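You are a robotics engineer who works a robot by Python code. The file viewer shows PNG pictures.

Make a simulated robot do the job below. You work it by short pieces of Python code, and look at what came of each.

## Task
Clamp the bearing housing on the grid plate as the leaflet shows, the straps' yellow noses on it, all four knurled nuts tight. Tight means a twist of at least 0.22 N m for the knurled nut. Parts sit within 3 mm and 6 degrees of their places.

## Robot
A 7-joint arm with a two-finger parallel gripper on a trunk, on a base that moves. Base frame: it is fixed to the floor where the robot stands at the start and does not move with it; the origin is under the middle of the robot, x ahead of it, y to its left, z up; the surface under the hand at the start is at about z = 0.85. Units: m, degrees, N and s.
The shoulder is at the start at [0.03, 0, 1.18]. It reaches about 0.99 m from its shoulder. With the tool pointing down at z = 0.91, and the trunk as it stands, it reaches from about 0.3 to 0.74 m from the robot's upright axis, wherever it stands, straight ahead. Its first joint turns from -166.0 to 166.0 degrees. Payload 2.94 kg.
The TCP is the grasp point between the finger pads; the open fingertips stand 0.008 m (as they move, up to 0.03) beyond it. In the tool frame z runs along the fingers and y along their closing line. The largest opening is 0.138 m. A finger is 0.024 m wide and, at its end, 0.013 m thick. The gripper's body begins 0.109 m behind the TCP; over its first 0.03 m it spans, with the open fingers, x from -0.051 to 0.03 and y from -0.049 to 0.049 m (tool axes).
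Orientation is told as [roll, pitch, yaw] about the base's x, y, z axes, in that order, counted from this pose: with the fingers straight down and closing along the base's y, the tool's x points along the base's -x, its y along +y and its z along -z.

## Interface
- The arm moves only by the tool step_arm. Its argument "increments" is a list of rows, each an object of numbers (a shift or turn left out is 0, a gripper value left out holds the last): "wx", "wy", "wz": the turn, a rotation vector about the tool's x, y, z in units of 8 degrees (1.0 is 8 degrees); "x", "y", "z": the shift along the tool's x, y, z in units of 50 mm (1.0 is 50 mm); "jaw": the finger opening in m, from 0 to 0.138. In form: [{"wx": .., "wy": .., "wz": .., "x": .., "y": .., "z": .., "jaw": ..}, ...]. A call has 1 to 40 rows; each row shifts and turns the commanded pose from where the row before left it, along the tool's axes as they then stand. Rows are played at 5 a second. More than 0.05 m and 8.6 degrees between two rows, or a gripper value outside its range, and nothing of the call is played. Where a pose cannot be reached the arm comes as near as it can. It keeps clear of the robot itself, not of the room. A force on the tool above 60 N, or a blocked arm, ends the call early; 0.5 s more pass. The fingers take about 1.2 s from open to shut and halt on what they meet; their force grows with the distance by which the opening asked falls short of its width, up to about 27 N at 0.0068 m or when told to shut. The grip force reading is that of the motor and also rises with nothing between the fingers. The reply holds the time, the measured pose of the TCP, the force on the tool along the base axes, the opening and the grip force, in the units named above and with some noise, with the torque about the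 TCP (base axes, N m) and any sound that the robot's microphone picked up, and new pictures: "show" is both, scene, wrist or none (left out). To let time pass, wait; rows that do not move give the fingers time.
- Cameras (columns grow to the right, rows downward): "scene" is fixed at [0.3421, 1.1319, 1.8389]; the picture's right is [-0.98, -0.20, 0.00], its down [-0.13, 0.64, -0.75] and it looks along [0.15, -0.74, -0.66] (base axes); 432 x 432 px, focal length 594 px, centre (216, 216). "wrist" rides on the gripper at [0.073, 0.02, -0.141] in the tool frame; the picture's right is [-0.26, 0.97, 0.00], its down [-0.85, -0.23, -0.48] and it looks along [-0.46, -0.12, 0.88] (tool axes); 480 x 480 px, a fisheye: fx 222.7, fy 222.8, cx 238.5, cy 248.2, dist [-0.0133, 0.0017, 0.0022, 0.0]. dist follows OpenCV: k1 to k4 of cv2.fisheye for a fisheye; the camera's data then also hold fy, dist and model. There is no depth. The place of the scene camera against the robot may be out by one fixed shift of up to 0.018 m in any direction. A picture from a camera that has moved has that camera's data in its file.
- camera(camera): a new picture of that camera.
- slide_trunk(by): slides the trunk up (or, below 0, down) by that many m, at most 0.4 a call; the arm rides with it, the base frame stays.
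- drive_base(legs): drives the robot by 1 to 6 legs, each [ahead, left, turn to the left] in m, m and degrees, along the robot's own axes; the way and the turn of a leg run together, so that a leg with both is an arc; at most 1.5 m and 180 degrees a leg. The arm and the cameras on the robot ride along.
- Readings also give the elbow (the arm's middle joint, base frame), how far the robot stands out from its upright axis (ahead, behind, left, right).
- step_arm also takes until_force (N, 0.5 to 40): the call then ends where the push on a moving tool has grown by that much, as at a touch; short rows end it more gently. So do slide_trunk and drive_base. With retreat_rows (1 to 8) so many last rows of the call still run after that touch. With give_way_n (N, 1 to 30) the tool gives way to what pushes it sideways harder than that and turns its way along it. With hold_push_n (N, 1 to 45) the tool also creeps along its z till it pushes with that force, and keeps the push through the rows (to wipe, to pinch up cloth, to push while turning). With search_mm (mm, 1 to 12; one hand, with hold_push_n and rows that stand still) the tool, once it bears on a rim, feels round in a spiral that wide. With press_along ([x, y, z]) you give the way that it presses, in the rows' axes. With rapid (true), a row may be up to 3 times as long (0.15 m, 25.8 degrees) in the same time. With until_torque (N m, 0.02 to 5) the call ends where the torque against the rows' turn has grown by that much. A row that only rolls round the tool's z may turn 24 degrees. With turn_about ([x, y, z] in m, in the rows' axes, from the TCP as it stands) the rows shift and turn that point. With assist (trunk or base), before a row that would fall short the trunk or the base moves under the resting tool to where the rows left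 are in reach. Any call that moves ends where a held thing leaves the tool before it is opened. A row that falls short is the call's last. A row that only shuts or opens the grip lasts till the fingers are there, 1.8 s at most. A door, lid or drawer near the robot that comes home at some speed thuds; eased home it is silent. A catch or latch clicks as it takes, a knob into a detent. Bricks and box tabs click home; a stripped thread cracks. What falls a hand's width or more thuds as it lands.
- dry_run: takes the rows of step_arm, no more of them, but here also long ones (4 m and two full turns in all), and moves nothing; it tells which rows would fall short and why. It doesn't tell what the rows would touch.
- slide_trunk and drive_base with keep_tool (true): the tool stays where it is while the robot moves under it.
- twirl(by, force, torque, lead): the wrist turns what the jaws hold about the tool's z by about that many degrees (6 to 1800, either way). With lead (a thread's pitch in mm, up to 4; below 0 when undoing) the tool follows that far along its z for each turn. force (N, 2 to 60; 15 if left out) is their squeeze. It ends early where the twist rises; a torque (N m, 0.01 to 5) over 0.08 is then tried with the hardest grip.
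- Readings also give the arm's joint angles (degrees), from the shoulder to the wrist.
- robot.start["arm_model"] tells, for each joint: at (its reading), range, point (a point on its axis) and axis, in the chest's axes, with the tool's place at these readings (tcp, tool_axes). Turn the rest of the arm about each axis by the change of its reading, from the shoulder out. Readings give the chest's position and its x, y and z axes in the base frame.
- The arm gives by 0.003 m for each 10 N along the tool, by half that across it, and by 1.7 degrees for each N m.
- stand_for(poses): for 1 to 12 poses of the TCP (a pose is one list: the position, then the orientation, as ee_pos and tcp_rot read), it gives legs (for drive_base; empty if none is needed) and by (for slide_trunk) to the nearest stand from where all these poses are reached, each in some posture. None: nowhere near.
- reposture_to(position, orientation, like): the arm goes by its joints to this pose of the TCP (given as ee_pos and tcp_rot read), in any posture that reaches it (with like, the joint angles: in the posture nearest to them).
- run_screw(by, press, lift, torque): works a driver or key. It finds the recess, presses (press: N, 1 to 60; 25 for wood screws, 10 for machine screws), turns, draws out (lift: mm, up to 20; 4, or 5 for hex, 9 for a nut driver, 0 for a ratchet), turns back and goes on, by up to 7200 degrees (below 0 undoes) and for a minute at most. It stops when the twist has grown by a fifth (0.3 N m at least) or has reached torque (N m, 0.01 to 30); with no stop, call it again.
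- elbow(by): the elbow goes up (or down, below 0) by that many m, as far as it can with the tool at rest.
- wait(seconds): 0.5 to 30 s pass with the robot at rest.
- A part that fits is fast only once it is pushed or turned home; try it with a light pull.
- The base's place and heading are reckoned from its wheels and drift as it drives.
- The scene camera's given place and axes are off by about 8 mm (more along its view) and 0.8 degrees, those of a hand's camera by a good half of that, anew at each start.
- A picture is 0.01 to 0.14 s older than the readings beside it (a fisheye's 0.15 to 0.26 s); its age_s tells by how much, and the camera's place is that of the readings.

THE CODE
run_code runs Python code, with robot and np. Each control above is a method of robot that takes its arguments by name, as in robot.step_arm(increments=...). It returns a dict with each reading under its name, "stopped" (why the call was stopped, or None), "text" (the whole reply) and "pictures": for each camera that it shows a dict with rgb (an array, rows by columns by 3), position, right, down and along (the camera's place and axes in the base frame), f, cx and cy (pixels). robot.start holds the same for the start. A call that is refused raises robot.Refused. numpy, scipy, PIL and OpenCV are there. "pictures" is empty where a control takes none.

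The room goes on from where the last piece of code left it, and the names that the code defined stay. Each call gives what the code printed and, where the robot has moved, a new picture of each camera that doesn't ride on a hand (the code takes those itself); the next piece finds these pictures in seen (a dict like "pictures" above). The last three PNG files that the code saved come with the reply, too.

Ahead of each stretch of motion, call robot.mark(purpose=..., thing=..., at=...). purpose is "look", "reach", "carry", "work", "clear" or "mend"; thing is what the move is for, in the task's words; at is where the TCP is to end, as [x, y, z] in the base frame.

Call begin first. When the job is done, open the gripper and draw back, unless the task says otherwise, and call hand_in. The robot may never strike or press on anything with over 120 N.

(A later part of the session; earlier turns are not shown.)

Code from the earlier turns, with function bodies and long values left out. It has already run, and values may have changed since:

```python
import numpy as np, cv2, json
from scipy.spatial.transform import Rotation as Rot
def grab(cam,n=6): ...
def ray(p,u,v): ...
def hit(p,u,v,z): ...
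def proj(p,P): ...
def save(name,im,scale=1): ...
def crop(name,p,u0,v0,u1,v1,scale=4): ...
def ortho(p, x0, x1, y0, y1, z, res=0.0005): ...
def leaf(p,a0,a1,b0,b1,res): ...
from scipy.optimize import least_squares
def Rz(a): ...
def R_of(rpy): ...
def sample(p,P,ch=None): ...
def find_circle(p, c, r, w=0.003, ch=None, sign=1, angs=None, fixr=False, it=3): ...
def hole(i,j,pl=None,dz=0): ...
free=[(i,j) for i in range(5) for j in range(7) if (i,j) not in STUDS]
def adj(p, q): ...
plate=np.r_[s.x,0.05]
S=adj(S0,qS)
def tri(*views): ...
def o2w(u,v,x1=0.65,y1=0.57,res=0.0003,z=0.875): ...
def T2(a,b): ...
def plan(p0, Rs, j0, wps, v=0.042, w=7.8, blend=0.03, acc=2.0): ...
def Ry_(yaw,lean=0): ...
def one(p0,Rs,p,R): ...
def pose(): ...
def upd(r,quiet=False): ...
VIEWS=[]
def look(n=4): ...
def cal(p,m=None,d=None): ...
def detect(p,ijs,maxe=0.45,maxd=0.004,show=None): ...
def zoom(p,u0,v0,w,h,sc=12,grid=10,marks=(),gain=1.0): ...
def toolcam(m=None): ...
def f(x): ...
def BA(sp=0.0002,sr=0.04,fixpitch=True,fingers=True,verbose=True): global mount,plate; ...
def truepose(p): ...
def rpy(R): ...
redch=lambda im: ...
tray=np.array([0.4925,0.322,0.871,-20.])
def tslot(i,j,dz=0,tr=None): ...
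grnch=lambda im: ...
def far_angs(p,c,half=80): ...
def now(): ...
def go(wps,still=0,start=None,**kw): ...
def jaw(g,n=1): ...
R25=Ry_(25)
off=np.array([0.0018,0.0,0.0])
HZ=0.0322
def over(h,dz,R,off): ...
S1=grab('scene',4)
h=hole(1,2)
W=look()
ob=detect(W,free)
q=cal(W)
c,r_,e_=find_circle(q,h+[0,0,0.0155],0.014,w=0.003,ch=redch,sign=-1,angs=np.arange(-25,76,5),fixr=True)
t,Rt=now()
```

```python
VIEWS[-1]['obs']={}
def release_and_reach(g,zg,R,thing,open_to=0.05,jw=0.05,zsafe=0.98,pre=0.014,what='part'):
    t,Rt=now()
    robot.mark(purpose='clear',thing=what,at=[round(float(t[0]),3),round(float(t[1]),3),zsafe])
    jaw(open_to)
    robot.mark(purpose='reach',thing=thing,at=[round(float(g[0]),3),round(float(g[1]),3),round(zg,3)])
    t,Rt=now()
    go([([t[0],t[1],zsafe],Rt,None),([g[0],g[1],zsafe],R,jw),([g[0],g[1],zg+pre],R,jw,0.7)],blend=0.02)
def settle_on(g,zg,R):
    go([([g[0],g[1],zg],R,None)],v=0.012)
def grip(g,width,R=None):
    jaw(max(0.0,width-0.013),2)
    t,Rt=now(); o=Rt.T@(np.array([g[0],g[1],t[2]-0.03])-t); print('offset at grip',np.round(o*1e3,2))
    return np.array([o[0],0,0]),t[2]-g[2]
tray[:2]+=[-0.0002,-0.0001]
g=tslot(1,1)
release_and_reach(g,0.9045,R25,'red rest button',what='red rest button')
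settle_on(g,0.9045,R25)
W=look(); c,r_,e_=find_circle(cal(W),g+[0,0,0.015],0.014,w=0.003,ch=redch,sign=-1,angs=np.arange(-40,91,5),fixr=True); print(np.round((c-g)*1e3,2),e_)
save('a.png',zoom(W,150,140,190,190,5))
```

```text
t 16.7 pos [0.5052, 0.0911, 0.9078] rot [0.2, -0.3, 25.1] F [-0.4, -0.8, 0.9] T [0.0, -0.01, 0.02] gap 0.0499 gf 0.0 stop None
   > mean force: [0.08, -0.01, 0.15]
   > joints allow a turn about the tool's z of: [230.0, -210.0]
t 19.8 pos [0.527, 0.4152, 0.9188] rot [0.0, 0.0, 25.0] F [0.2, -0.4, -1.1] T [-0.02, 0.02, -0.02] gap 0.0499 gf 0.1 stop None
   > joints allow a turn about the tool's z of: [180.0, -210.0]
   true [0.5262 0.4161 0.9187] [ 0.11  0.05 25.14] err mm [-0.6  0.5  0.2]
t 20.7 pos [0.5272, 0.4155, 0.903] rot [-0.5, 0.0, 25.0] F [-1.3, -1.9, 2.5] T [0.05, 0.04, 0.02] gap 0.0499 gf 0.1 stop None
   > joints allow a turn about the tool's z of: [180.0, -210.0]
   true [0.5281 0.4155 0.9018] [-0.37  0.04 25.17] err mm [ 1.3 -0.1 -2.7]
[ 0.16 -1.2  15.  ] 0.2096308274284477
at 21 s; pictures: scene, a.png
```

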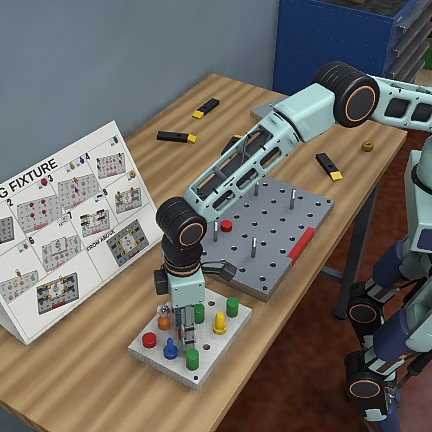

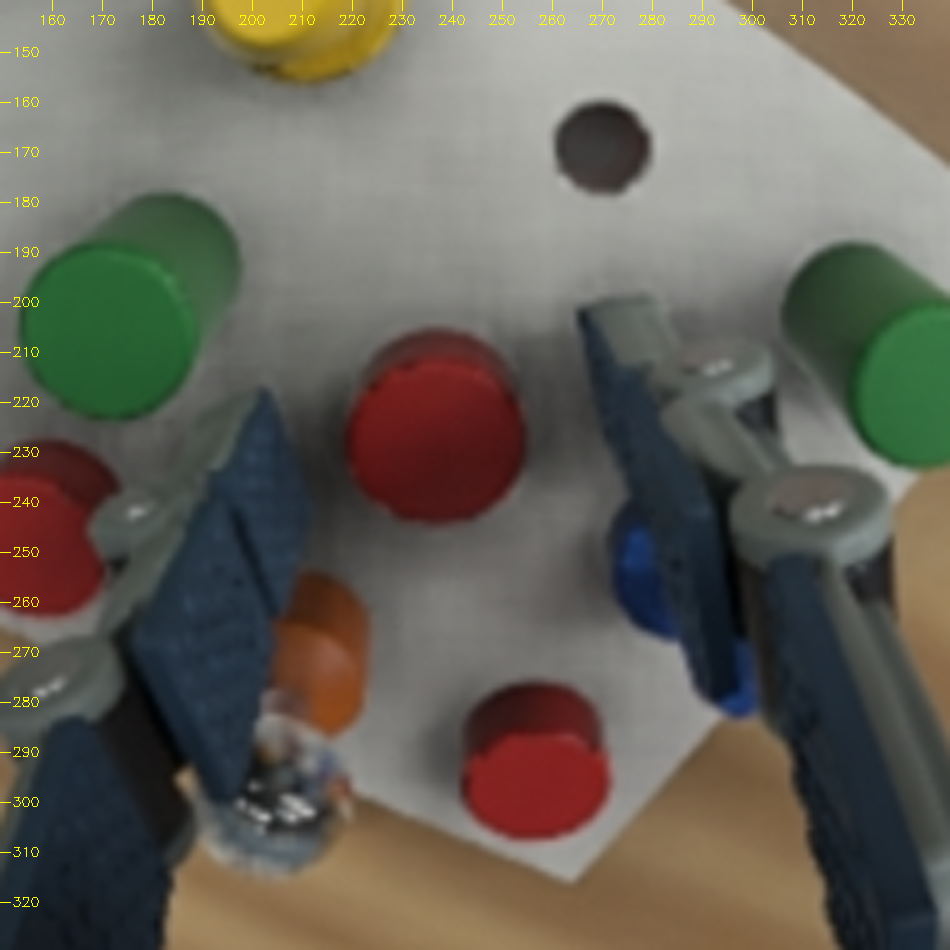

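```python
t,Rt=now()
go([([g[0]+0.0007,g[1],0.9052],R25,None)],still=2)
off,hz=grip(g,0.028); print(hz)
W=look(); t,Rt=now(); c,r_,e_=find_circle(cal(W),g+[0,0,0.015],0.014,w=0.003,ch=redch,sign=-1,angs=np.arange(-25,76,5),fixr=True); print(np.round((c-g)*1e3,2),Rt.T@(c-t)*1e3,e_)
```

```text
t 21.4 pos [0.5288, 0.4151, 0.907] rot [0.2, -0.1, 24.5] F [0.2, -0.2, -0.9] T [-0.02, 0.02, -0.04] gap 0.0499 gf 0.0 stop None
   > mean force: [-0.51, -0.14, -0.22]
   > joints allow a turn about the tool's z of: [180.0, -210.0]
   true [0.5283 0.417  0.9069] [ 0.1  -0.06 24.51] err mm [0.8 1.4 1.7]
t 22.4 pos [0.5272, 0.4159, 0.9066] rot [0.2, -0.1, 24.5] F [-0.1, -0.1, 0.0] T [0.01, 0.0, 0.0] gap 0.028 gf 27.1 stop None
   > mean force: [-0.03, -0.11, 0.09]
   > joints allow a turn about the tool's z of: [180.0, -210.0]
offset at grip [-0.99  0.29 30.  ]
0.03476559630834053
[-0.06 -0.44 15.  ] [-0.77341298 -0.05786075 19.76678054] 0.2459417566717641
at 22 s; pictures: scene
```

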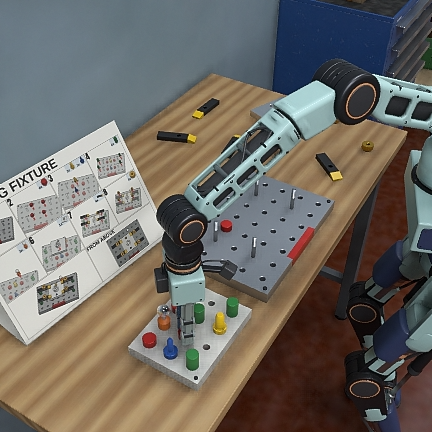

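```python
def carry(h,hz,R,off,thing,zsafe=1.005,hover=0.028):
    e_=over(h,hz+hover,R,off); fin=over(h,hz,R,off)
    robot.mark(purpose='carry',thing=thing,at=[round(float(a),3) for a in fin])
    t,Rt=now()
    go([(t+[0,0,0.022],Rt,None,0.35),([t[0],t[1],zsafe],Rt,None),([e_[0],e_[1],zsafe],R,None),(e_,R,None,0.7)],still=2,blend=0.025)
def gridshift(show=None):
    W=look(3); ob=detect(W,[ij for ij in free if ij not in FILLED],show=show); q=cal(W)
    d=np.median([hit(q,*uv,plate[2])-hole(*ij) for ij,uv in ob.items()],0); print('   grid',len(ob),np.round(d*1e3,2)); return W,d
def insert(h,hz,R,off,F=6):
    r=go([(over(h,hz+0.023,R,off),R,None),(over(h,hz-0.003,R,off),R,None)],v=0.005,until_force=F,blend=0.002)
    t,Rt=now(); rel=t+Rt@off-h-[0,0,hz]; print('rel',np.round(rel*1e3,1)); return rel
FILLED=[(1,2)]
h=hole(1,4); carry(h,hz,R25,off,'red rest button')
W,d=gridshift()
rel=insert(h,hz,R25,off)
W,d=gridshift(); W['obs']={}; save('a.png',W['rgb'],2)
```

```text
t 26.3 pos [0.4705, -0.0059, 0.936] rot [-0.1, 0.2, 25.1] F [1.5, 0.8, -1.0] T [-0.01, 0.0, 0.03] gap 0.028 gf 26.4 stop None
   > mean force: [0.16, 0.69, -0.79]
   > joints allow a turn about the tool's z of: [250.0, -200.0]
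   true [ 0.4711 -0.0051  0.9344] [ 0.04  0.2  25.1 ] err mm [ 2.1  1.1 -2.6]
   grid 23 [0.86 1.33 0.  ]
t 28.1 pos [0.4688, -0.0062, 0.911] rot [0.0, -0.3, 25.1] F [-0.7, 2.7, 2.3] T [0.12, 0.06, -0.02] gap 0.028 gf 27.1 stop None
   > joints allow a turn about the tool's z of: [250.0, -200.0]
   true [ 0.4685 -0.007   0.9102] [-0.09 -0.19 25.07] err mm [-0.5 -0.9  4.2]
rel [-0.5 -0.9  1.2]
   grid 19 [-0.46 -0.23  0.  ]
at 28 s; pictures: scene, a.png
```

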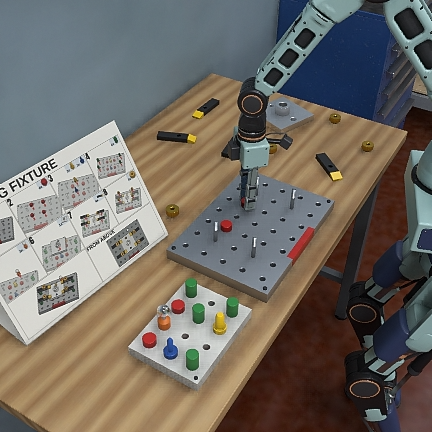

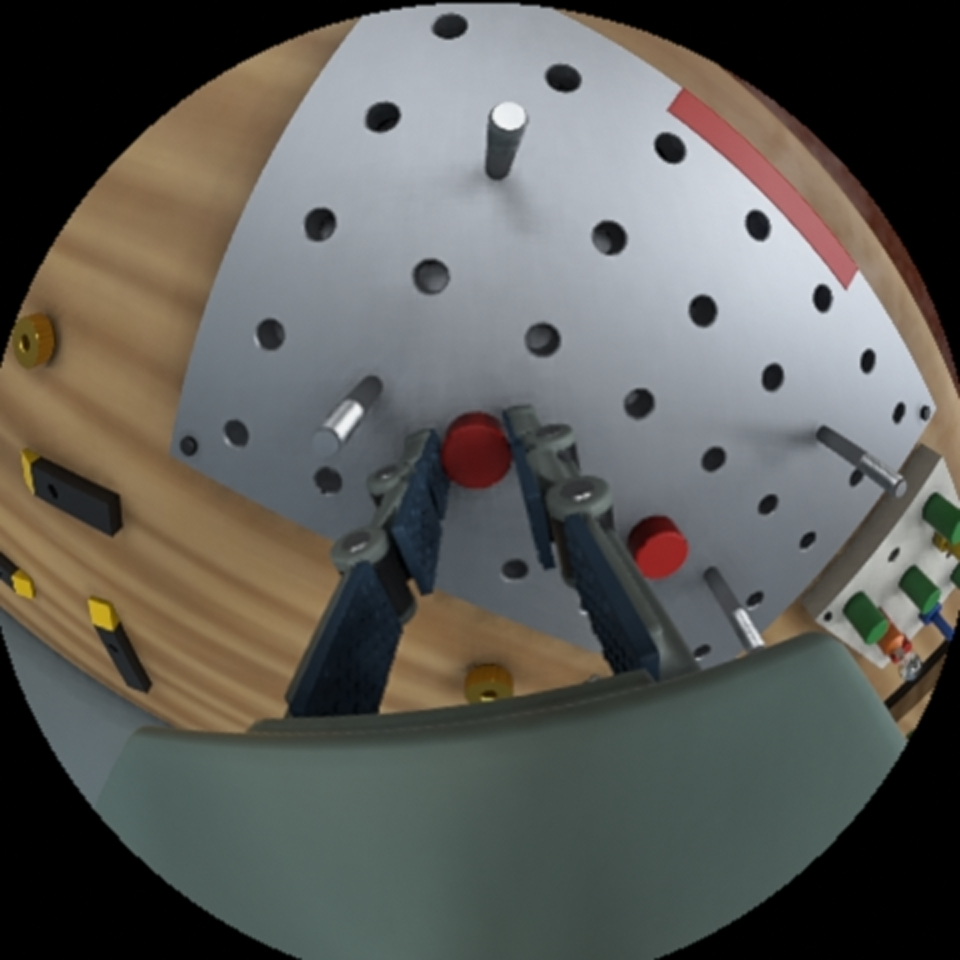

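```python
def pnp(p,verbose=True):
    P=np.array([hole(*ij) for ij in p['obs']]); UV=np.array(list(p['obs'].values())); p['tcp']=truepose(p)[0]
    f=lambda d:np.r_[(proj(cal(p,None,d),P)-UV).ravel()/0.15,d[:3]/0.002,d[3:]/0.006]
    s=least_squares(f,np.zeros(6),x_scale=1e-3,loss='soft_l1',f_scale=1.5); d=s.x
    if verbose: print('   pnp n',len(P),'mm',np.round(d[:3]*1e3,2),'deg',np.round(np.degrees(d[3:]),2),'rms px',round(np.std(s.fun[:-6])*0.15,2))
    return d
for p in VIEWS:
    if len(p.get('obs',{}))==0: 
        keep={}; detect(p,[ij for ij in free if ij not in[(1,2),(1,4)]])
        if len(p['obs'])>=6: ee=p['tcp'].copy(); print('contact/other',np.round((ee-truepose(p)[0])*1e3,1),end=''); pnp(p)
        p['obs']={}
    else:
        ee=p['tcp'].copy(); print('free',np.round((ee-truepose(p)[0])*1e3,1),end=''); pnp(p)
```

```text
free [ 0.2  0.1 -0.4]   pnp n 31 mm [-0.49  0.33  0.24] deg [-0.02 -0.03 -0.08] rms px 0.09
free [ 1.2 -0.1 -0.2]   pnp n 7 mm [ 0.18 -0.63 -1.  ] deg [ 0.01  0.03 -0.01] rms px 0.05
free [1.2 0.6 0.1]   pnp n 23 mm [-0.03 -0.01  0.2 ] deg [-0.09 -0.18  0.1 ] rms px 0.11
contact/other [ 0.  -0.1  2.7]   pnp n 22 mm [ 0.08 -1.26  0.62] deg [-0.07 -0.14 -0.06] rms px 0.14
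free [-0.6 -0.8  1.6]   pnp n 23 mm [-1.02 -1.11  0.85] deg [-0.24 -0.08 -0.03] rms px 0.11
contact/other [0.3 0.8 0.8]   pnp n 19 mm [0.37 0.02 0.8 ] deg [ 0.03 -0.2   0.02] rms px 0.12
at 28 s; pictures: none, as the robot has not moved
```

```python
for p in VIEWS[-2:]: p['obs']={}
FILLED.append((1,4))
def release_and_reach(g,zg,R,thing,open_to=0.05,jw=0.05,zsafe=0.98,pre=0.014,what='part'):
    t,Rt=now()
    robot.mark(purpose='clear',thing=what,at=[round(float(t[0]),3),round(float(t[1]),3),zsafe])
    jaw(open_to)
    robot.mark(purpose='reach',thing=thing,at=[round(float(g[0]),3),round(float(g[1]),3),round(zg,3)])
    t,Rt=now()
    go([([t[0],t[1],zsafe],Rt,None),([g[0],g[1],zsafe],R,jw),([g[0],g[1],zg+pre],R,jw,0.7)],blend=0.02,still=2)
def settle_on(g,zg,R):
    go([([g[0],g[1],zg],R,None)],v=0.012,still=1)
def held_red(g):
    W=look(3); t,Rt=truepose(W); c,r_,e_=find_circle(cal(W),g+[0,0,0.015],0.014,w=0.003,ch=redch,sign=-1,angs=np.arange(-25,76,5),fixr=True); o=Rt.T@(c-t); print('   seen offset',np.round(o*1e3,2),round(e_,2)); return o
g=tslot(0,2)
release_and_reach(g,0.9055,R25,'red rest button',what='red rest button')
settle_on(g,0.9055,R25)
off,hz=grip(g,0.028); o=held_red(g); off[0]=0.5*(off[0]+o[0]); print(hz)
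save('a.png',zoom(VIEWS[-1],150,140,190,190,4))
```

```text
t 28.9 pos [0.4686, -0.0076, 0.911] rot [0.0, -0.3, 25.1] F [0.4, 0.2, -0.2] T [0.0, 0.02, 0.03] gap 0.05 gf 0.1 stop None
   > mean force: [-0.55, 0.94, 0.56]
   > joints allow a turn about the tool's z of: [250.0, -200.0]
t 32.3 pos [0.5564, 0.354, 0.9193] rot [-0.1, 0.0, 25.1] F [0.3, -0.1, 0.5] T [-0.01, -0.01, 0.0] gap 0.05 gf 0.0 stop None
   > mean force: [0.13, -0.09, -0.33]
   > joints allow a turn about the tool's z of: [180.0, -210.0]
   true [0.557  0.3528 0.918 ] [-0.13 -0.1  25.03] err mm [ 0.3  1.3 -1.5]
t 33.2 pos [0.5566, 0.351, 0.9057] rot [0.0, 0.4, 24.5] F [-0.4, 0.4, 0.4] T [-0.03, 0.01, 0.0] gap 0.05 gf 0.2 stop None
   > joints allow a turn about the tool's z of: [190.0, -210.0]
   true [0.5581 0.3499 0.905 ] [2.000e-02 4.100e-01 2.447e+01] err mm [ 1.5 -1.6 -0.5]
t 34.2 pos [0.5566, 0.3509, 0.9059] rot [0.0, 0.4, 24.5] F [-0.2, -0.6, -0.2] T [-0.01, 0.02, 0.01] gap 0.0281 gf 26.3 stop None
   > mean force: [0.18, 0.07, -0.02]
   > joints allow a turn about the tool's z of: [190.0, -210.0]
offset at grip [ 0.46  2.06 30.  ]
   seen offset [-0.63 -0.48 18.67] 0.35
0.033677711275383104
at 34 s; pictures: scene, a.png
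```

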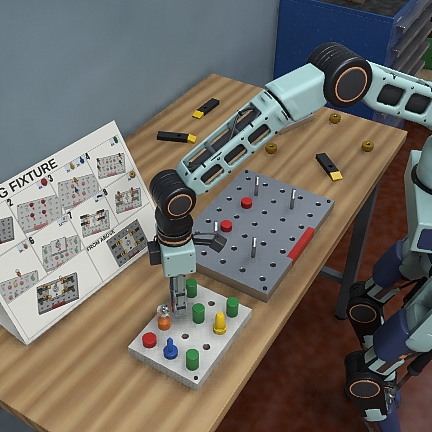

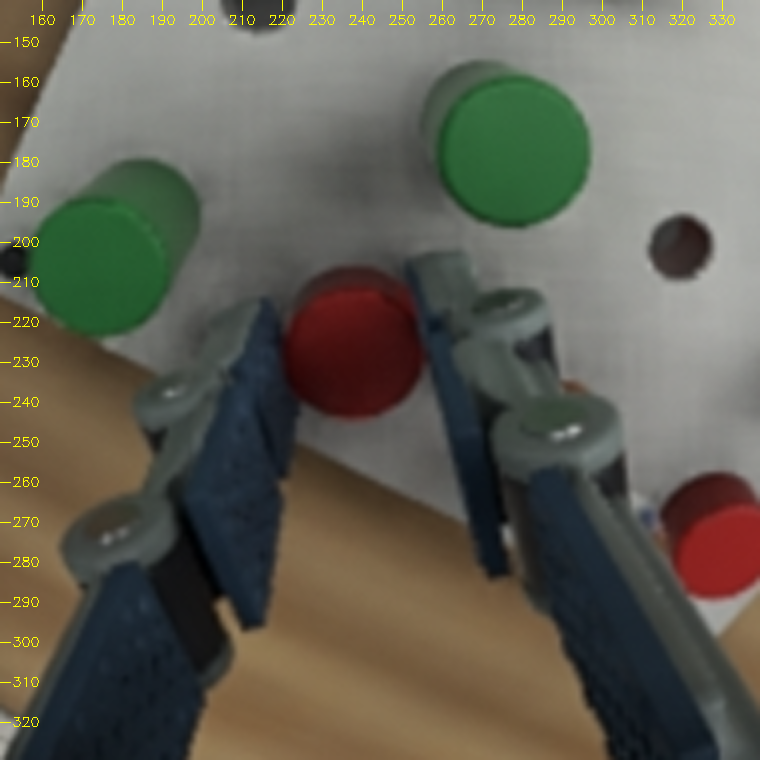

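```python
off=np.array([-0.0005,0,0])
def truenow(show=None):
    W=look(3); ob=detect(W,[ij for ij in free if ij not in FILLED],show=show); t,Rt=truepose(W)
    if len(ob)<6: W['obs']={}; W['d']=np.zeros(6); print('   few holes',len(ob)); return W,t,Rt
    d=pnp(W); W['d']=d; W['ob2']=W['obs']; W['obs']={}
    return W,t+d[:3],Rot.from_rotvec(d[3:]).as_matrix()@Rt
def insert(h,hz,off,F=6,first=0.023,deep=0.004):
    W,t,Rt=truenow(); print('   hover rel',np.round((t+Rt@(off+[0,0,hz])-h)*1e3,1))
    o=off+[0,0,hz+0.01]; tgt=lambda dz:np.array([h[0],h[1],h[2]+dz-0.01])-Rt@o
    r=go([(tgt(first),Rt,None),(tgt(-deep),Rt,None)],start=(t,Rt),v=0.005,until_force=F,blend=0.002)
    W,t,Rt=truenow(); rel=t+Rt@(off+[0,0,hz])-h; print('rel',np.round(rel*1e3,1)); return rel
h=hole(3,2); carry(h,hz,R25,off,'red rest button')
rel=insert(h,hz,off); save('a.png',VIEWS[-1]['rgb'],2)
```

```text
t 37.5 pos [0.4097, 0.1214, 0.9367] rot [0.2, 0.0, 25.5] F [-0.5, -1.1, 0.2] T [0.01, 0.0, 0.0] gap 0.0281 gf 27.2 stop None
   > mean force: [0.04, 0.12, -1.17]
   > joints allow a turn about the tool's z of: [240.0, -220.0]
   true [0.4094 0.1217 0.9366] [ 0.19 -0.03 25.43] err mm [-0.2 -0.6  0.7]
   pnp n 20 mm [ 0.06 -1.05 -0.28] deg [ 0.03 -0.08  0.07] rms px 0.11
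   hover rel [-0.1 -1.5 28.4]
t 39.7 pos [0.4105, 0.1233, 0.9108] rot [0.0, 0.1, 25.6] F [-0.5, -3.0, -0.2] T [-0.09, 0.03, 0.03] gap 0.0281 gf 26.9 stop stopped in row 9: the force on the tool changed by as much as was asked; the commanded pose now lies on the row's line, as far along as the tool got
   > joints allow a turn about the tool's z of: [240.0, -220.0]
   > stopped in row 9: the force on the tool changed by as much as was asked; the commanded pose now lies on the row's line, as far along as the tool got
   true [0.4095 0.1233 0.9111] [ 0.05  0.13 25.54] err mm [-0.1  1.2  7.2]
   pnp n 17 mm [-0.6  -0.79 -1.41] deg [ 0.01  0.04 -0.05] rms px 0.11
rel [-0.8  0.3  1.8]
at 40 s; pictures: scene, a.png
```

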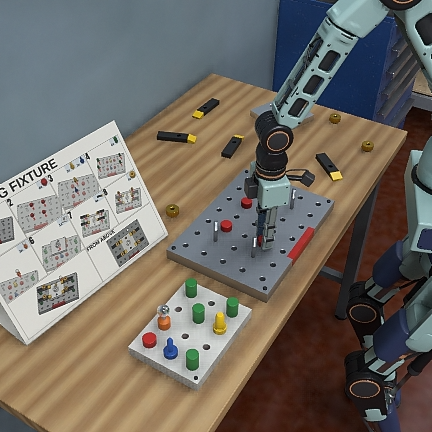

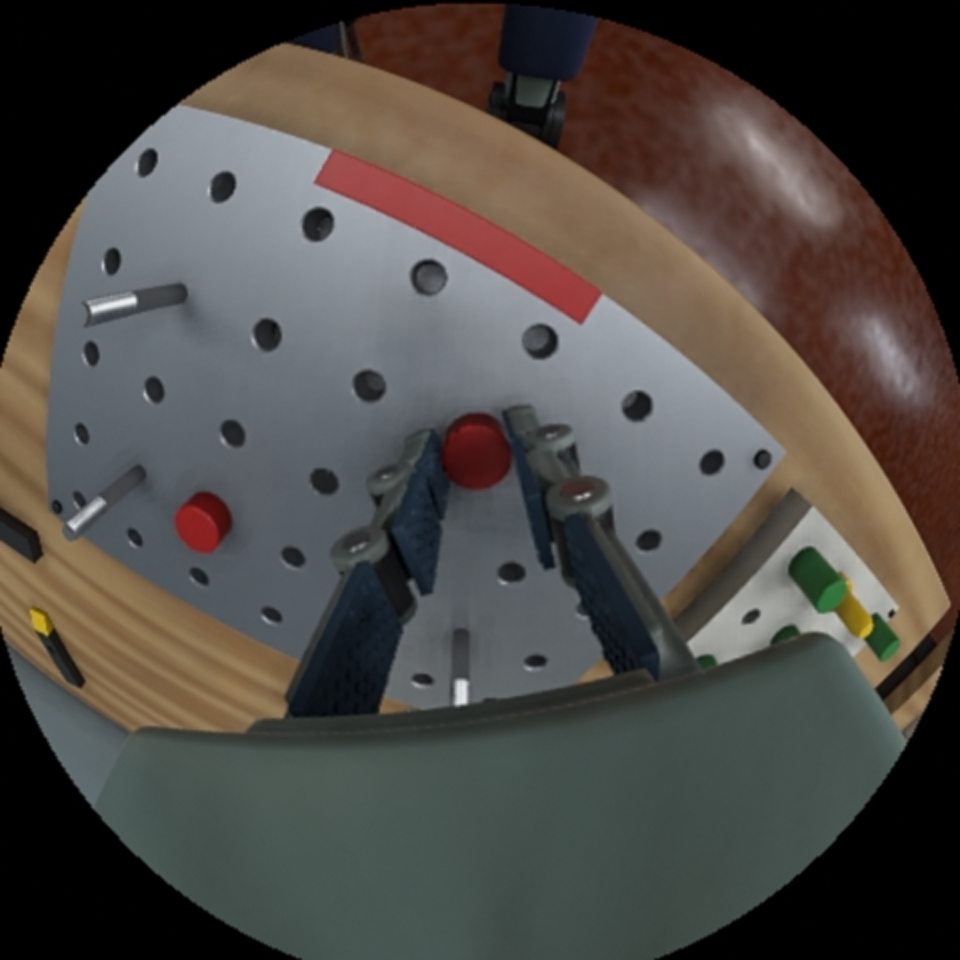

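```python
FILLED.append((3,2))
g=tslot(0,0); print(g,np.hypot(*g[:2]))
t,Rt=now()
for z in (0.9055,0.98,1.005):
  for ex in (0,0.006,0.012):
    gg=g[:2]*(1+ex/0.74)
    r=robot.dry_run(increments=[one(t,Rt,[gg[0],gg[1],z],R25)]); print(z,ex,r['text'][:150])
```

```text
[0.59088765 0.44545289 0.8715    ] 0.7399841157245554
0.9055 0 would fall short: row 1 (row 1: the arm is stretched; short by 0.004 m and 0.0 degrees; no clear posture reaches the last pose from here; it does with
0.9055 0.006 would fall short: row 1 (row 1: the arm is stretched; short by 0.01 m and 0.0 degrees; no clear posture reaches the last pose from here; it does with 
0.9055 0.012 would fall short: row 1 (row 1: the arm is stretched; short by 0.016 m and 0.0 degrees; no clear posture reaches the last pose from here; it does with
0.98 0 would fall short: row 1 (row 1: the arm is stretched; short by 0.007 m and 0.0 degrees; no clear posture reaches the last pose from here; it does with
0.98 0.006 would fall short: row 1 (row 1: the arm is stretched; short by 0.014 m and 0.0 degrees; no clear posture reaches the last pose from here; it does with
0.98 0.012 would fall short: row 1 (row 1: the arm is stretched; short by 0.02 m and 0.0 degrees; no clear posture reaches the last pose from here; it does with 
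1.005 0 would fall short: row 1 (row 1: the arm is stretched; short by 0.01 m and 0.0 degrees; no clear posture reaches the last pose from here; it does with 
1.005 0.006 would fall short: row 1 (row 1: the arm is stretched; short by 0.017 m and 0.0 degrees; no clear posture reaches the last pose from here; it does with
1.005 0.012 would fall short: row 1 (row 1: the arm is stretched; short by 0.023 m and 0.0 degrees; no clear posture reaches the last pose from here; it does with
at 40 s; pictures: scene
```

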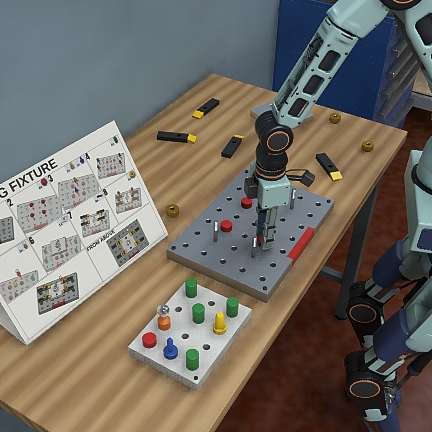

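```python
RL=Ry_(25,7)
def aim(g,R,zg,depth=0.024):
    # TCP such that the point 'depth' along the fingers lies on the part's axis
    p=np.array([g[0],g[1],0.])-R@[0,0,depth]; p[2]=zg; return p
a=aim(g,RL,0.9065)
t,Rt=now()
print(robot.dry_run(increments=[one(t,Rt,a+[0,0,0.1],RL)])['text'][:100], robot.dry_run(increments=[one(t,Rt,a,RL)])['text'][:100])
release_and_reach(a,a[2],RL,'red rest button',what='red rest button')
t,Rt=now(); go([(a,Rt,None)],v=0.012,still=1)
jaw(0.015,2)
def held(g,ztop,rad,ch,angs=np.arange(-25,76,5),w=0.003):
    W=look(3); t,Rt=truepose(W); c,r_,e_=find_circle(cal(W),g+[0,0,ztop],rad,w=w,ch=ch,sign=-1,angs=angs,fixr=True)
    o=Rt.T@(c-[0,0,ztop]-t); om=Rt.T@(g-t); print('   seen offset',np.round(o*1e3,2),round(e_,2),'model',np.round(om*1e3,2)); return o,Rt
o,Rg=held(g,0.015,0.014,redch)
save('a.png',zoom(VIEWS[-1],150,140,190,190,4))
```

```text
every row is in reach every row is in reach
t 41.0 pos [0.4106, 0.1237, 0.9109] rot [0.0, 0.1, 25.6] F [-0.2, -0.9, 0.3] T [0.01, 0.02, -0.01] gap 0.0499 gf 0.0 stop None
   > mean force: [-0.15, -0.11, 0.17]
   > joints allow a turn about the tool's z of: [240.0, -220.0]
t 44.3 pos [0.5895, 0.4428, 0.922] rot [0.2, -7.3, 24.7] F [-0.5, -0.5, 0.1] T [-0.05, 0.0, -0.01] gap 0.0499 gf 0.0 stop None
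   > mean force: [0.3, 0.01, 0.05]
   > joints allow a turn about the tool's z of: [170.0, -200.0]
   true [0.5899 0.4426 0.9208] [ 0.27 -7.27 24.84] err mm [ 1.7 -1.6  0.3]
t 45.3 pos [0.5898, 0.4444, 0.907] rot [0.2, -7.3, 24.7] F [0.0, -0.3, 0.6] T [-0.02, 0.01, -0.02] gap 0.0499 gf 0.0 stop None
   > joints allow a turn about the tool's z of: [170.0, -200.0]
   true [0.5889 0.4447 0.9067] [ 0.29 -7.22 24.78] err mm [0.6 0.5 0.2]
t 46.3 pos [0.5885, 0.4457, 0.907] rot [0.2, -7.3, 24.7] F [0.3, 0.6, -0.6] T [-0.01, -0.01, 0.03] gap 0.028 gf 26.7 stop None
   > mean force: [0.17, 0.2, -0.11]
   > joints allow a turn about the tool's z of: [170.0, -200.0]
   seen offset [ 1.18 -0.27 34.7 ] 0.2 model [ 1.86  0.27 34.61]
at 46 s; pictures: scene, a.png
```

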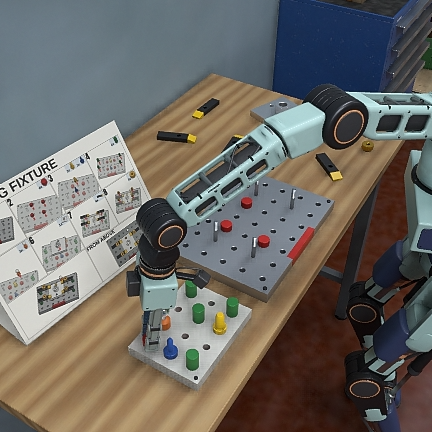

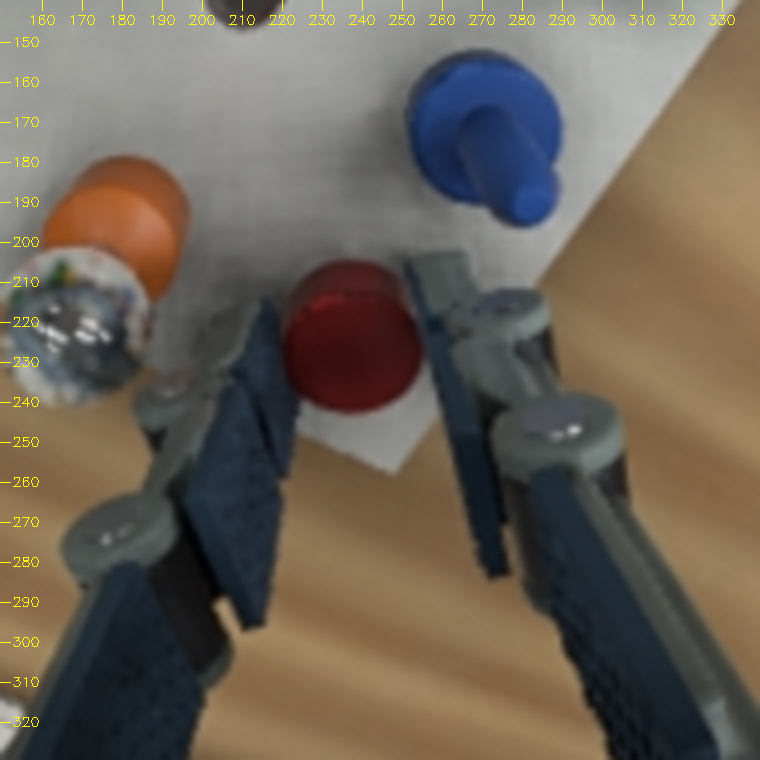

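```python
def carry(h,o,R,thing,zsafe=1.005,hover=0.028,lift=0.022,via=()):
    fin=h-R@o; e_=fin+[0,0,hover]
    robot.mark(purpose='carry',thing=thing,at=[round(float(a),3) for a in fin])
    t,Rt=now()
    go([(t+[0,0,lift],Rt,None,0.35),([t[0],t[1],zsafe],Rt,None)]+list(via)+[([e_[0],e_[1],zsafe],R,None),(e_,R,None,0.7)],still=2,blend=0.025)
def insert(h,o,F=6,first=0.023,deep=0.002,v=0.005):
    W,t,Rt=truenow(); print('   hover rel',np.round((t+Rt@o-h)*1e3,1))
    tgt=lambda dz:h+[0,0,dz]-Rt@o
    r=go([(tgt(first),Rt,None),(tgt(-deep),Rt,None)],start=(t,Rt),v=v,until_force=F,blend=0.002)
    W,t,Rt=truenow(); rel=t+Rt@o-h; print('rel',np.round(rel*1e3,1)); return rel
o[1]=0; o[0]=0.0014
h=hole(3,4); carry(h,o,RL,'red rest button')
rel=insert(h,o); save('a.png',VIEWS[-1]['rgb'],2)
```

```text
t 50.6 pos [0.3726, 0.0276, 0.9368] rot [0.0, -7.0, 24.9] F [-0.6, -0.4, -1.8] T [-0.03, 0.02, 0.04] gap 0.028 gf 27.3 stop None
   > mean force: [0.01, -0.27, -1.26]
   > joints allow a turn about the tool's z of: [260.0, -210.0]
   true [0.3729 0.0296 0.9373] [-0.08 -6.99 24.89] err mm [-0.4  2.3  0.5]
   pnp n 13 mm [-0.84 -1.67 -0.58] deg [0.06 0.01 0.04] rms px 0.13
   hover rel [-1.2  0.6 27.9]
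t 52.8 pos [0.3733, 0.0284, 0.9115] rot [0.0, -7.0, 24.9] F [-0.6, -0.1, -0.4] T [0.01, 0.01, 0.03] gap 0.028 gf 27.2 stop stopped in row 8: the force on the tool changed by as much as was asked; the commanded pose now lies on the row's line, as far along as the tool got
   > joints allow a turn about the tool's z of: [260.0, -220.0]
   > stopped in row 8: the force on the tool changed by as much as was asked; the commanded pose now lies on the row's line, as far along as the tool got
   true [0.3737 0.0281 0.9102] [ 0.03 -7.06 25.04] err mm [0.4 0.8 3.3]
   pnp n 11 mm [-0.44 -1.22 -0.45] deg [-0.06  0.08 -0.17] rms px 0.22
rel [-0.1 -0.4  0.9]
at 53 s; pictures: scene, a.png
```

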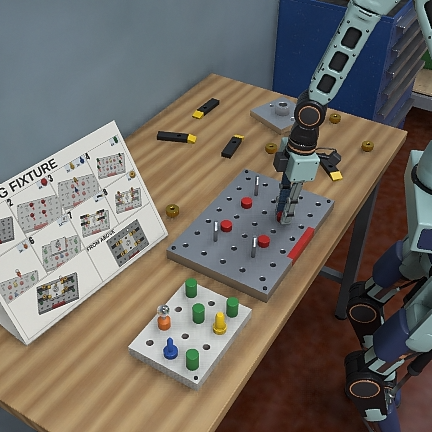

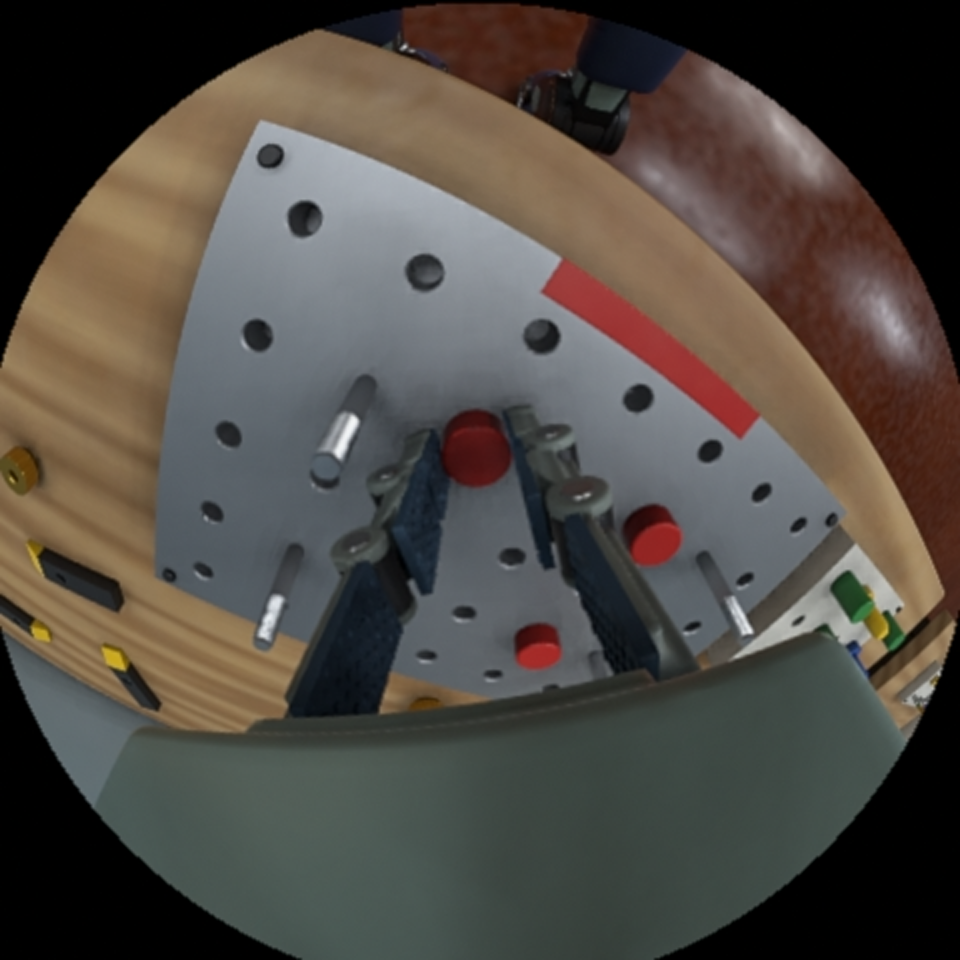

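```python
FILLED.append((3,4))
def persp(p,c,half=0.035,n=420,gain=1.3):
    # undistorted close-up centred on the point c, upright
    d=np.array(c)-p['position']; D=np.linalg.norm(d); d/=D
    r_=np.cross(d,[0,0,1.]); r_/=np.linalg.norm(r_); u_=np.cross(r_,d)
    A,B=np.meshgrid(np.linspace(-half,half,n),np.linspace(half,-half,n))
    uv=proj(p,np.array(c)+A[...,None]*r_+B[...,None]*u_).astype(np.float32)
    return np.clip(cv2.remap(p['rgb'].astype(np.float32),uv[...,0],uv[...,1],cv2.INTER_CUBIC)*gain,0,255)
print([(k,np.round(truepose(p)[0],3).tolist()) for k,p in enumerate(VIEWS)])
ims=[]
for c in(tslot(1,0,0.025),tslot(2,2,0.025),tslot(0,1,0.03)):
    ims.append(np.hstack([persp(cal(VIEWS[k]),c,n=330) for k in(2,5,-3)]+[persp(S,c-[0.009,0,-0.002],n=330,gain=1)]))
save('a.png',np.vstack(ims))
```

```text
[(0, [0.496, 0.027, 1.184]), (1, [0.473, 0.434, 0.985]), (2, [0.482, 0.433, 0.904]), (3, [0.482, 0.433, 0.904]), (4, [0.482, 0.433, 0.933]), (5, [0.508, 0.088, 0.933]), (6, [0.505, 0.09, 0.907]), (7, [0.528, 0.415, 0.902]), (8, [0.526, 0.415, 0.906]), (9, [0.471, -0.005, 0.934]), (10, [0.468, -0.007, 0.91]), (11, [0.558, 0.35, 0.905]), (12, [0.409, 0.122, 0.937]), (13, [0.41, 0.123, 0.911]), (14, [0.589, 0.444, 0.906]), (15, [0.373, 0.03, 0.937]), (16, [0.374, 0.028, 0.91])]
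at 53 s; pictures: a.png
```

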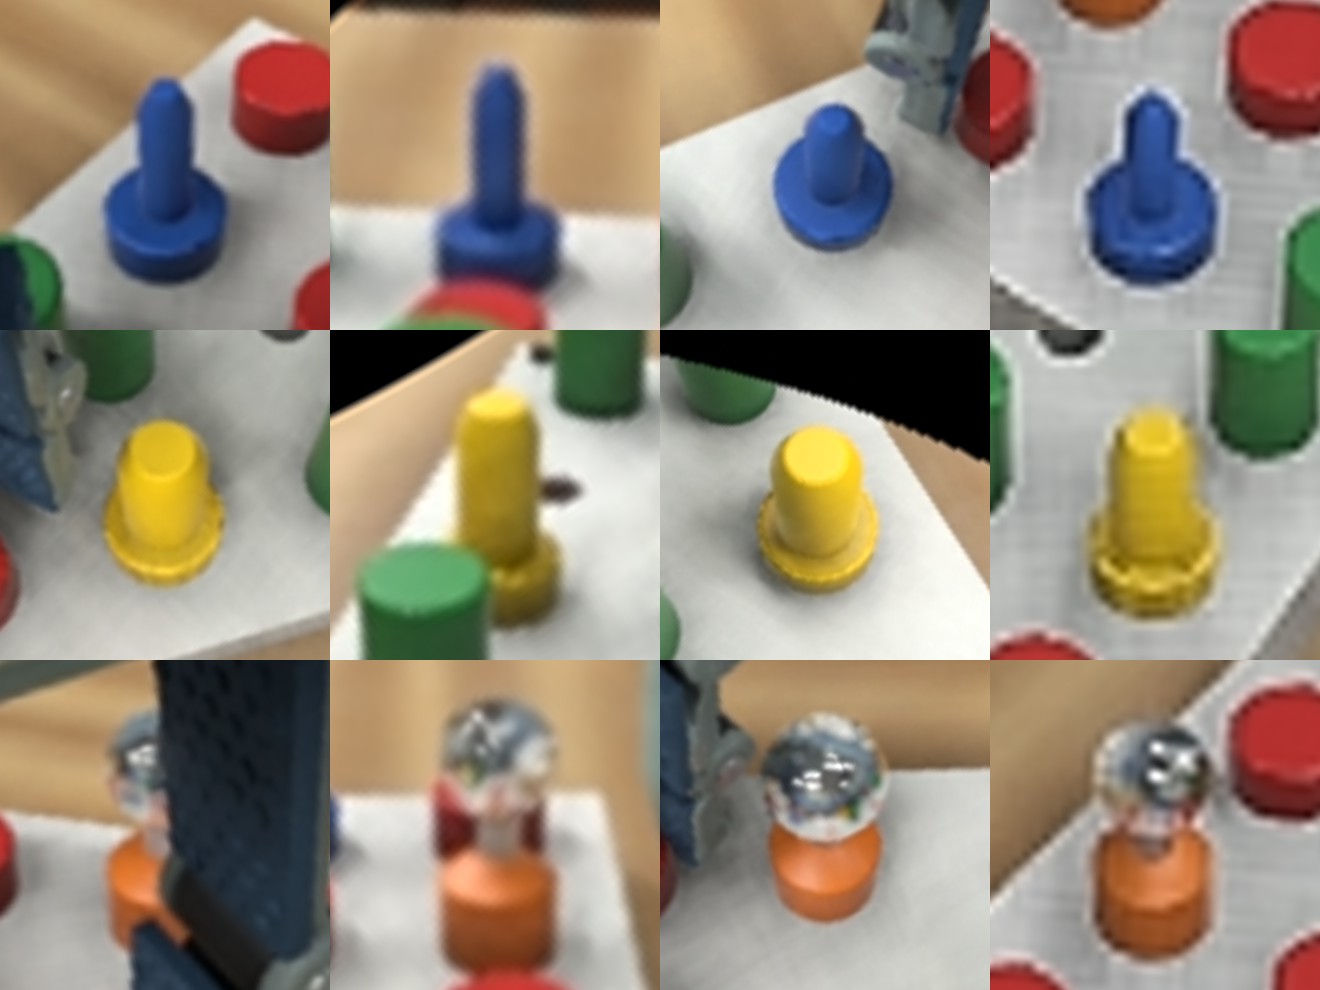

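```python
yelch=lambda im:0.5*(im[...,0]+im[...,1])-im[...,2]
bluch=lambda im:im[...,2]-0.5*(im[...,0]+im[...,1])
def pick(g,zg,R,thing,what,width,jw,open_to=0.05,zsafe=0.98,pre=0.014):
    a=aim(g,R,zg)
    release_and_reach(a,zg,R,thing,what=what,jw=jw,open_to=open_to,zsafe=zsafe,pre=pre)
    t,Rt=now(); go([(a,Rt,None)],v=0.012,still=1)
    jaw(max(0,width-0.013),2)
g=tslot(2,2)
pick(g,0.917,R25,'yellow locating pin','red rest button',0.018,0.042)
o,Rg=held(g,0.0,0.013,yelch,angs=np.arange(165,246,5))
save('a.png',zoom(VIEWS[-1],170,160,140,140,6))
```

```text
t 53.5 pos [0.3734, 0.0284, 0.9115] rot [0.0, -7.0, 24.9] F [0.3, 0.4, 0.7] T [0.0, -0.02, 0.02] gap 0.0501 gf 0.1 stop None
   > mean force: [0.14, -0.19, -0.01]
   > joints allow a turn about the tool's z of: [260.0, -220.0]
t 56.9 pos [0.4651, 0.3855, 0.934] rot [0.2, 0.1, 24.9] F [-0.4, 0.1, -0.7] T [0.0, -0.01, 0.0] gap 0.0418 gf 0.0 stop None
   > mean force: [-0.06, -0.07, -0.2]
   > joints allow a turn about the tool's z of: [190.0, -220.0]
   true [0.4637 0.3866 0.9345] [ 2.000e-01 -1.000e-02  2.484e+01] err mm [1.  0.9 3.5]
t 58.1 pos [0.464, 0.3842, 0.9168] rot [0.2, 0.1, 25.0] F [0.1, -1.1, -0.1] T [-0.03, -0.01, 0.01] gap 0.0418 gf 0.2 stop None
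   > joints allow a turn about the tool's z of: [190.0, -220.0]
   true [0.4631 0.3846 0.9154] [ 0.26 -0.14 24.9 ] err mm [ 0.4 -1.1 -1.6]
t 59.1 pos [0.4639, 0.3843, 0.9167] rot [0.3, 0.1, 25.0] F [0.0, -0.4, -0.1] T [0.02, -0.02, 0.02] gap 0.0179 gf 27.1 stop None
   > mean force: [0.2, 0.14, 0.13]
   > joints allow a turn about the tool's z of: [190.0, -220.0]
   seen offset [-1.84  1.76 43.99] 0.33 model [ 0.06  0.75 43.98]
at 59 s; pictures: scene, a.png
```

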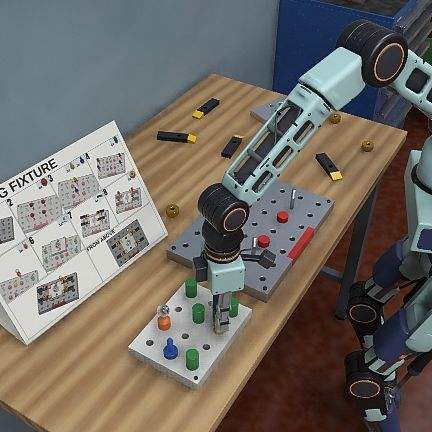

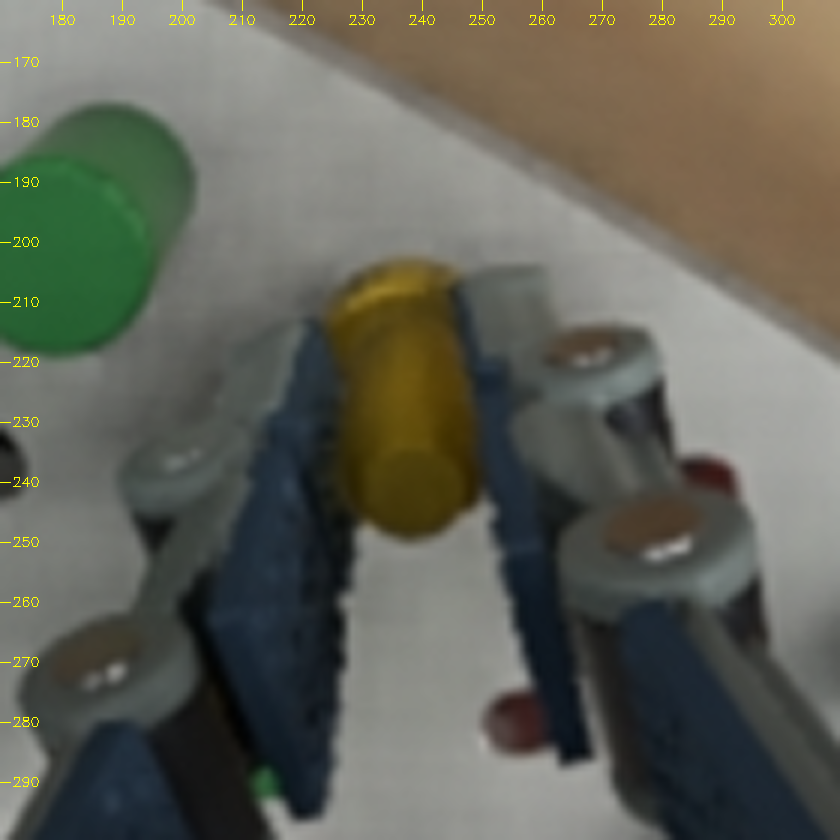

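```python
W=VIEWS[-1]; q=toolcam()
for z in(-0.003,-0.004,-0.005): print(z,np.round(hit(q,238.5,242.3,z)*1e3,2))
print(np.round(hit(q,238,202.7,0.044)*1e3,2))
def tray_holes(W,ijs):
    q=cal(W); out=[]
    for ij in ijs:
        c,r_,e_=find_circle(q,tslot(*ij),0.007,w=0.003)
        if e_<0.4 and abs(r_-0.007)<0.0007: out.append(c-tslot(*ij)); print('   ',ij,np.round(out[-1]*1e3,2),round(r_*1e3,2),round(e_,2))
    return out
_=tray_holes(W,[(1,3),(0,2),(1,1),(2,1),(0,0)])
```

```text
-0.003 [-1.81  0.15 -3.  ]
-0.004 [-1.32  0.28 -4.  ]
-0.005 [-0.82  0.4  -5.  ]
[11.61  3.45 44.  ]
    (1, 3) [1.06 0.95 0.  ] 7.15 0.38
    (0, 0) [1.08 0.6  0.  ] 6.91 0.35
at 59 s; pictures: none, as the robot has not moved
```

```python
o=np.array([-0.0013,0.0001,0.044])
h=hole(1,3); carry(h,o,R25,'yellow locating pin',zsafe=1.015)
rel=insert(h,o); save('a.png',VIEWS[-1]['rgb'],2)
```

```text
t 62.7 pos [0.4867, 0.0408, 0.9495] rot [-0.2, 0.2, 24.9] F [0.0, 0.1, -1.2] T [-0.01, 0.01, 0.0] gap 0.0179 gf 26.8 stop None
   > mean force: [0.59, -0.04, -1.52]
   > joints allow a turn about the tool's z of: [240.0, -200.0]
   true [0.4871 0.0397 0.9485] [-0.23  0.22 25.04] err mm [ 1.3 -1.   2.3]
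   pnp n 21 mm [-0.77  0.11 -1.5 ] deg [-0.03 -0.05 -0.05] rms px 0.12
   hover rel [ 0.5 -1.1 28.8]
t 65.0 pos [0.4853, 0.0418, 0.9201] rot [-0.1, -0.1, 24.9] F [0.9, 0.0, 1.0] T [-0.05, 0.01, 0.02] gap 0.0179 gf 27.0 stop stopped in row 8: the force on the tool changed by as much as was asked; the commanded pose now lies on the row's line, as far along as the tool got
   > joints allow a turn about the tool's z of: [240.0, -200.0]
   > stopped in row 8: the force on the tool changed by as much as was asked; the commanded pose now lies on the row's line, as far along as the tool got
   true [0.4847 0.0406 0.9187] [-2.400e-01 -2.000e-02  2.503e+01] err mm [-1.1 -0.3  2.5]
   pnp n 21 mm [-0.38 -0.1   0.47] deg [ 0.02 -0.16 -0.07] rms px 0.14
rel [-1.2 -0.3  0.9]
at 65 s; pictures: scene, a.png
```

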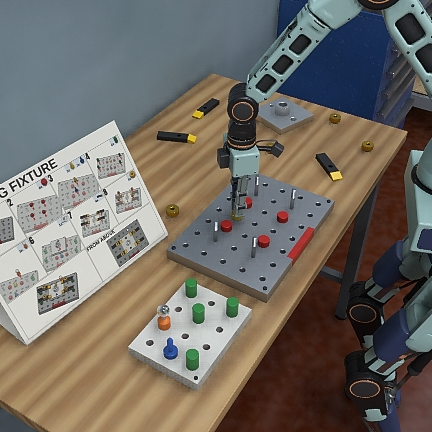

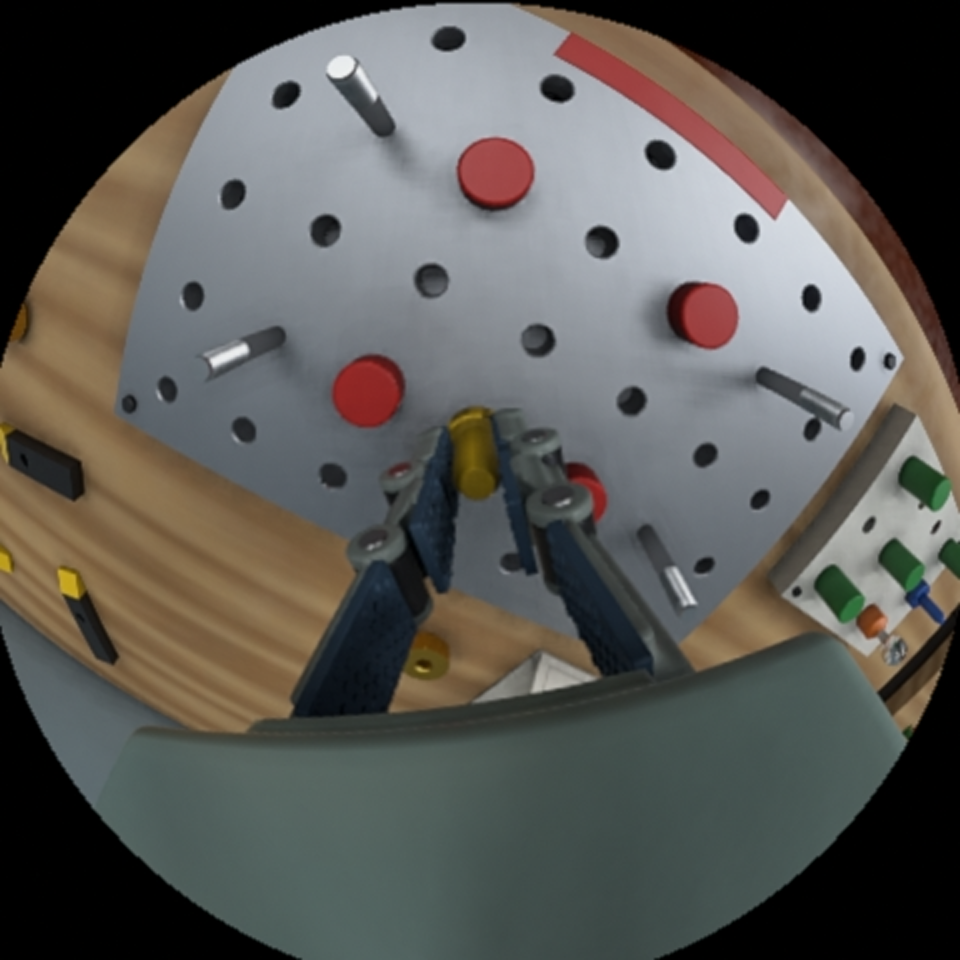

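```python
FILLED.append((1,3)); EMPTY=[(1,3),(0,2),(1,1),(2,1),(0,0),(2,2)]
def held_tray(g):
    W=look(3); t,Rt=truepose(W); sh=tray_holes(W,EMPTY); sh=np.median(sh,0) if len(sh) else np.zeros(3)
    o=Rt.T@(g+sh-t); print('   offset by tray holes',np.round(o*1e3,2),'n/a' if not np.any(sh) else ''); return o,Rt
g=tslot(1,0)
pick(g,0.917,R25,'blue locating pin','yellow locating pin',0.012,0.04,open_to=0.04)
o,Rg=held_tray(g)
save('a.png',zoom(VIEWS[-1],170,160,140,140,6))
```

```text
t 65.7 pos [0.4839, 0.0404, 0.9207] rot [-0.1, -0.1, 24.9] F [0.9, -0.8, 0.0] T [0.01, -0.01, 0.01] gap 0.0398 gf 0.0 stop None
   > mean force: [0.3, 0.18, -0.08]
   > joints allow a turn about the tool's z of: [240.0, -200.0]
t 69.2 pos [0.5458, 0.4619, 0.9321] rot [0.1, 0.2, 24.8] F [-0.4, -0.3, 0.1] T [-0.02, 0.04, -0.01] gap 0.0398 gf 0.0 stop None
   > mean force: [0.11, 0.28, -0.26]
   > joints allow a turn about the tool's z of: [160.0, -200.0]
   true [0.5451 0.4619 0.9313] [ 0.05  0.31 24.97] err mm [ 1.2 -0.7  0.3]
t 70.1 pos [0.5429, 0.4631, 0.9177] rot [0.1, 0.2, 24.8] F [-0.1, 0.9, -0.1] T [0.02, 0.0, 0.02] gap 0.0398 gf 0.0 stop None
   > joints allow a turn about the tool's z of: [160.0, -200.0]
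   true [0.5438 0.4627 0.9156] [ 0.04  0.41 24.97] err mm [-0.1  0.1 -1.4]
t 71.1 pos [0.543, 0.463, 0.9176] rot [0.1, 0.2, 24.8] F [0.1, -0.3, 0.5] T [0.02, -0.01, 0.0] gap 0.012 gf 26.9 stop None
   > mean force: [0.24, -0.06, 0.05]
   > joints allow a turn about the tool's z of: [160.0, -200.0]
    (1, 3) [2.06 0.34 0.  ] 7.19 0.18
    (0, 2) [ 1.85 -0.11  0.  ] 7.17 0.31
    (1, 1) [ 1.7 -0.3  0. ] 7.19 0.2
    (2, 1) [ 2.12 -0.36  0.  ] 7.23 0.14
    (2, 2) [2.3  0.05 0.  ] 7.15 0.16
   offset by tray holes [-2.17 -1.04 43.97]
at 71 s; pictures: scene, a.png
```

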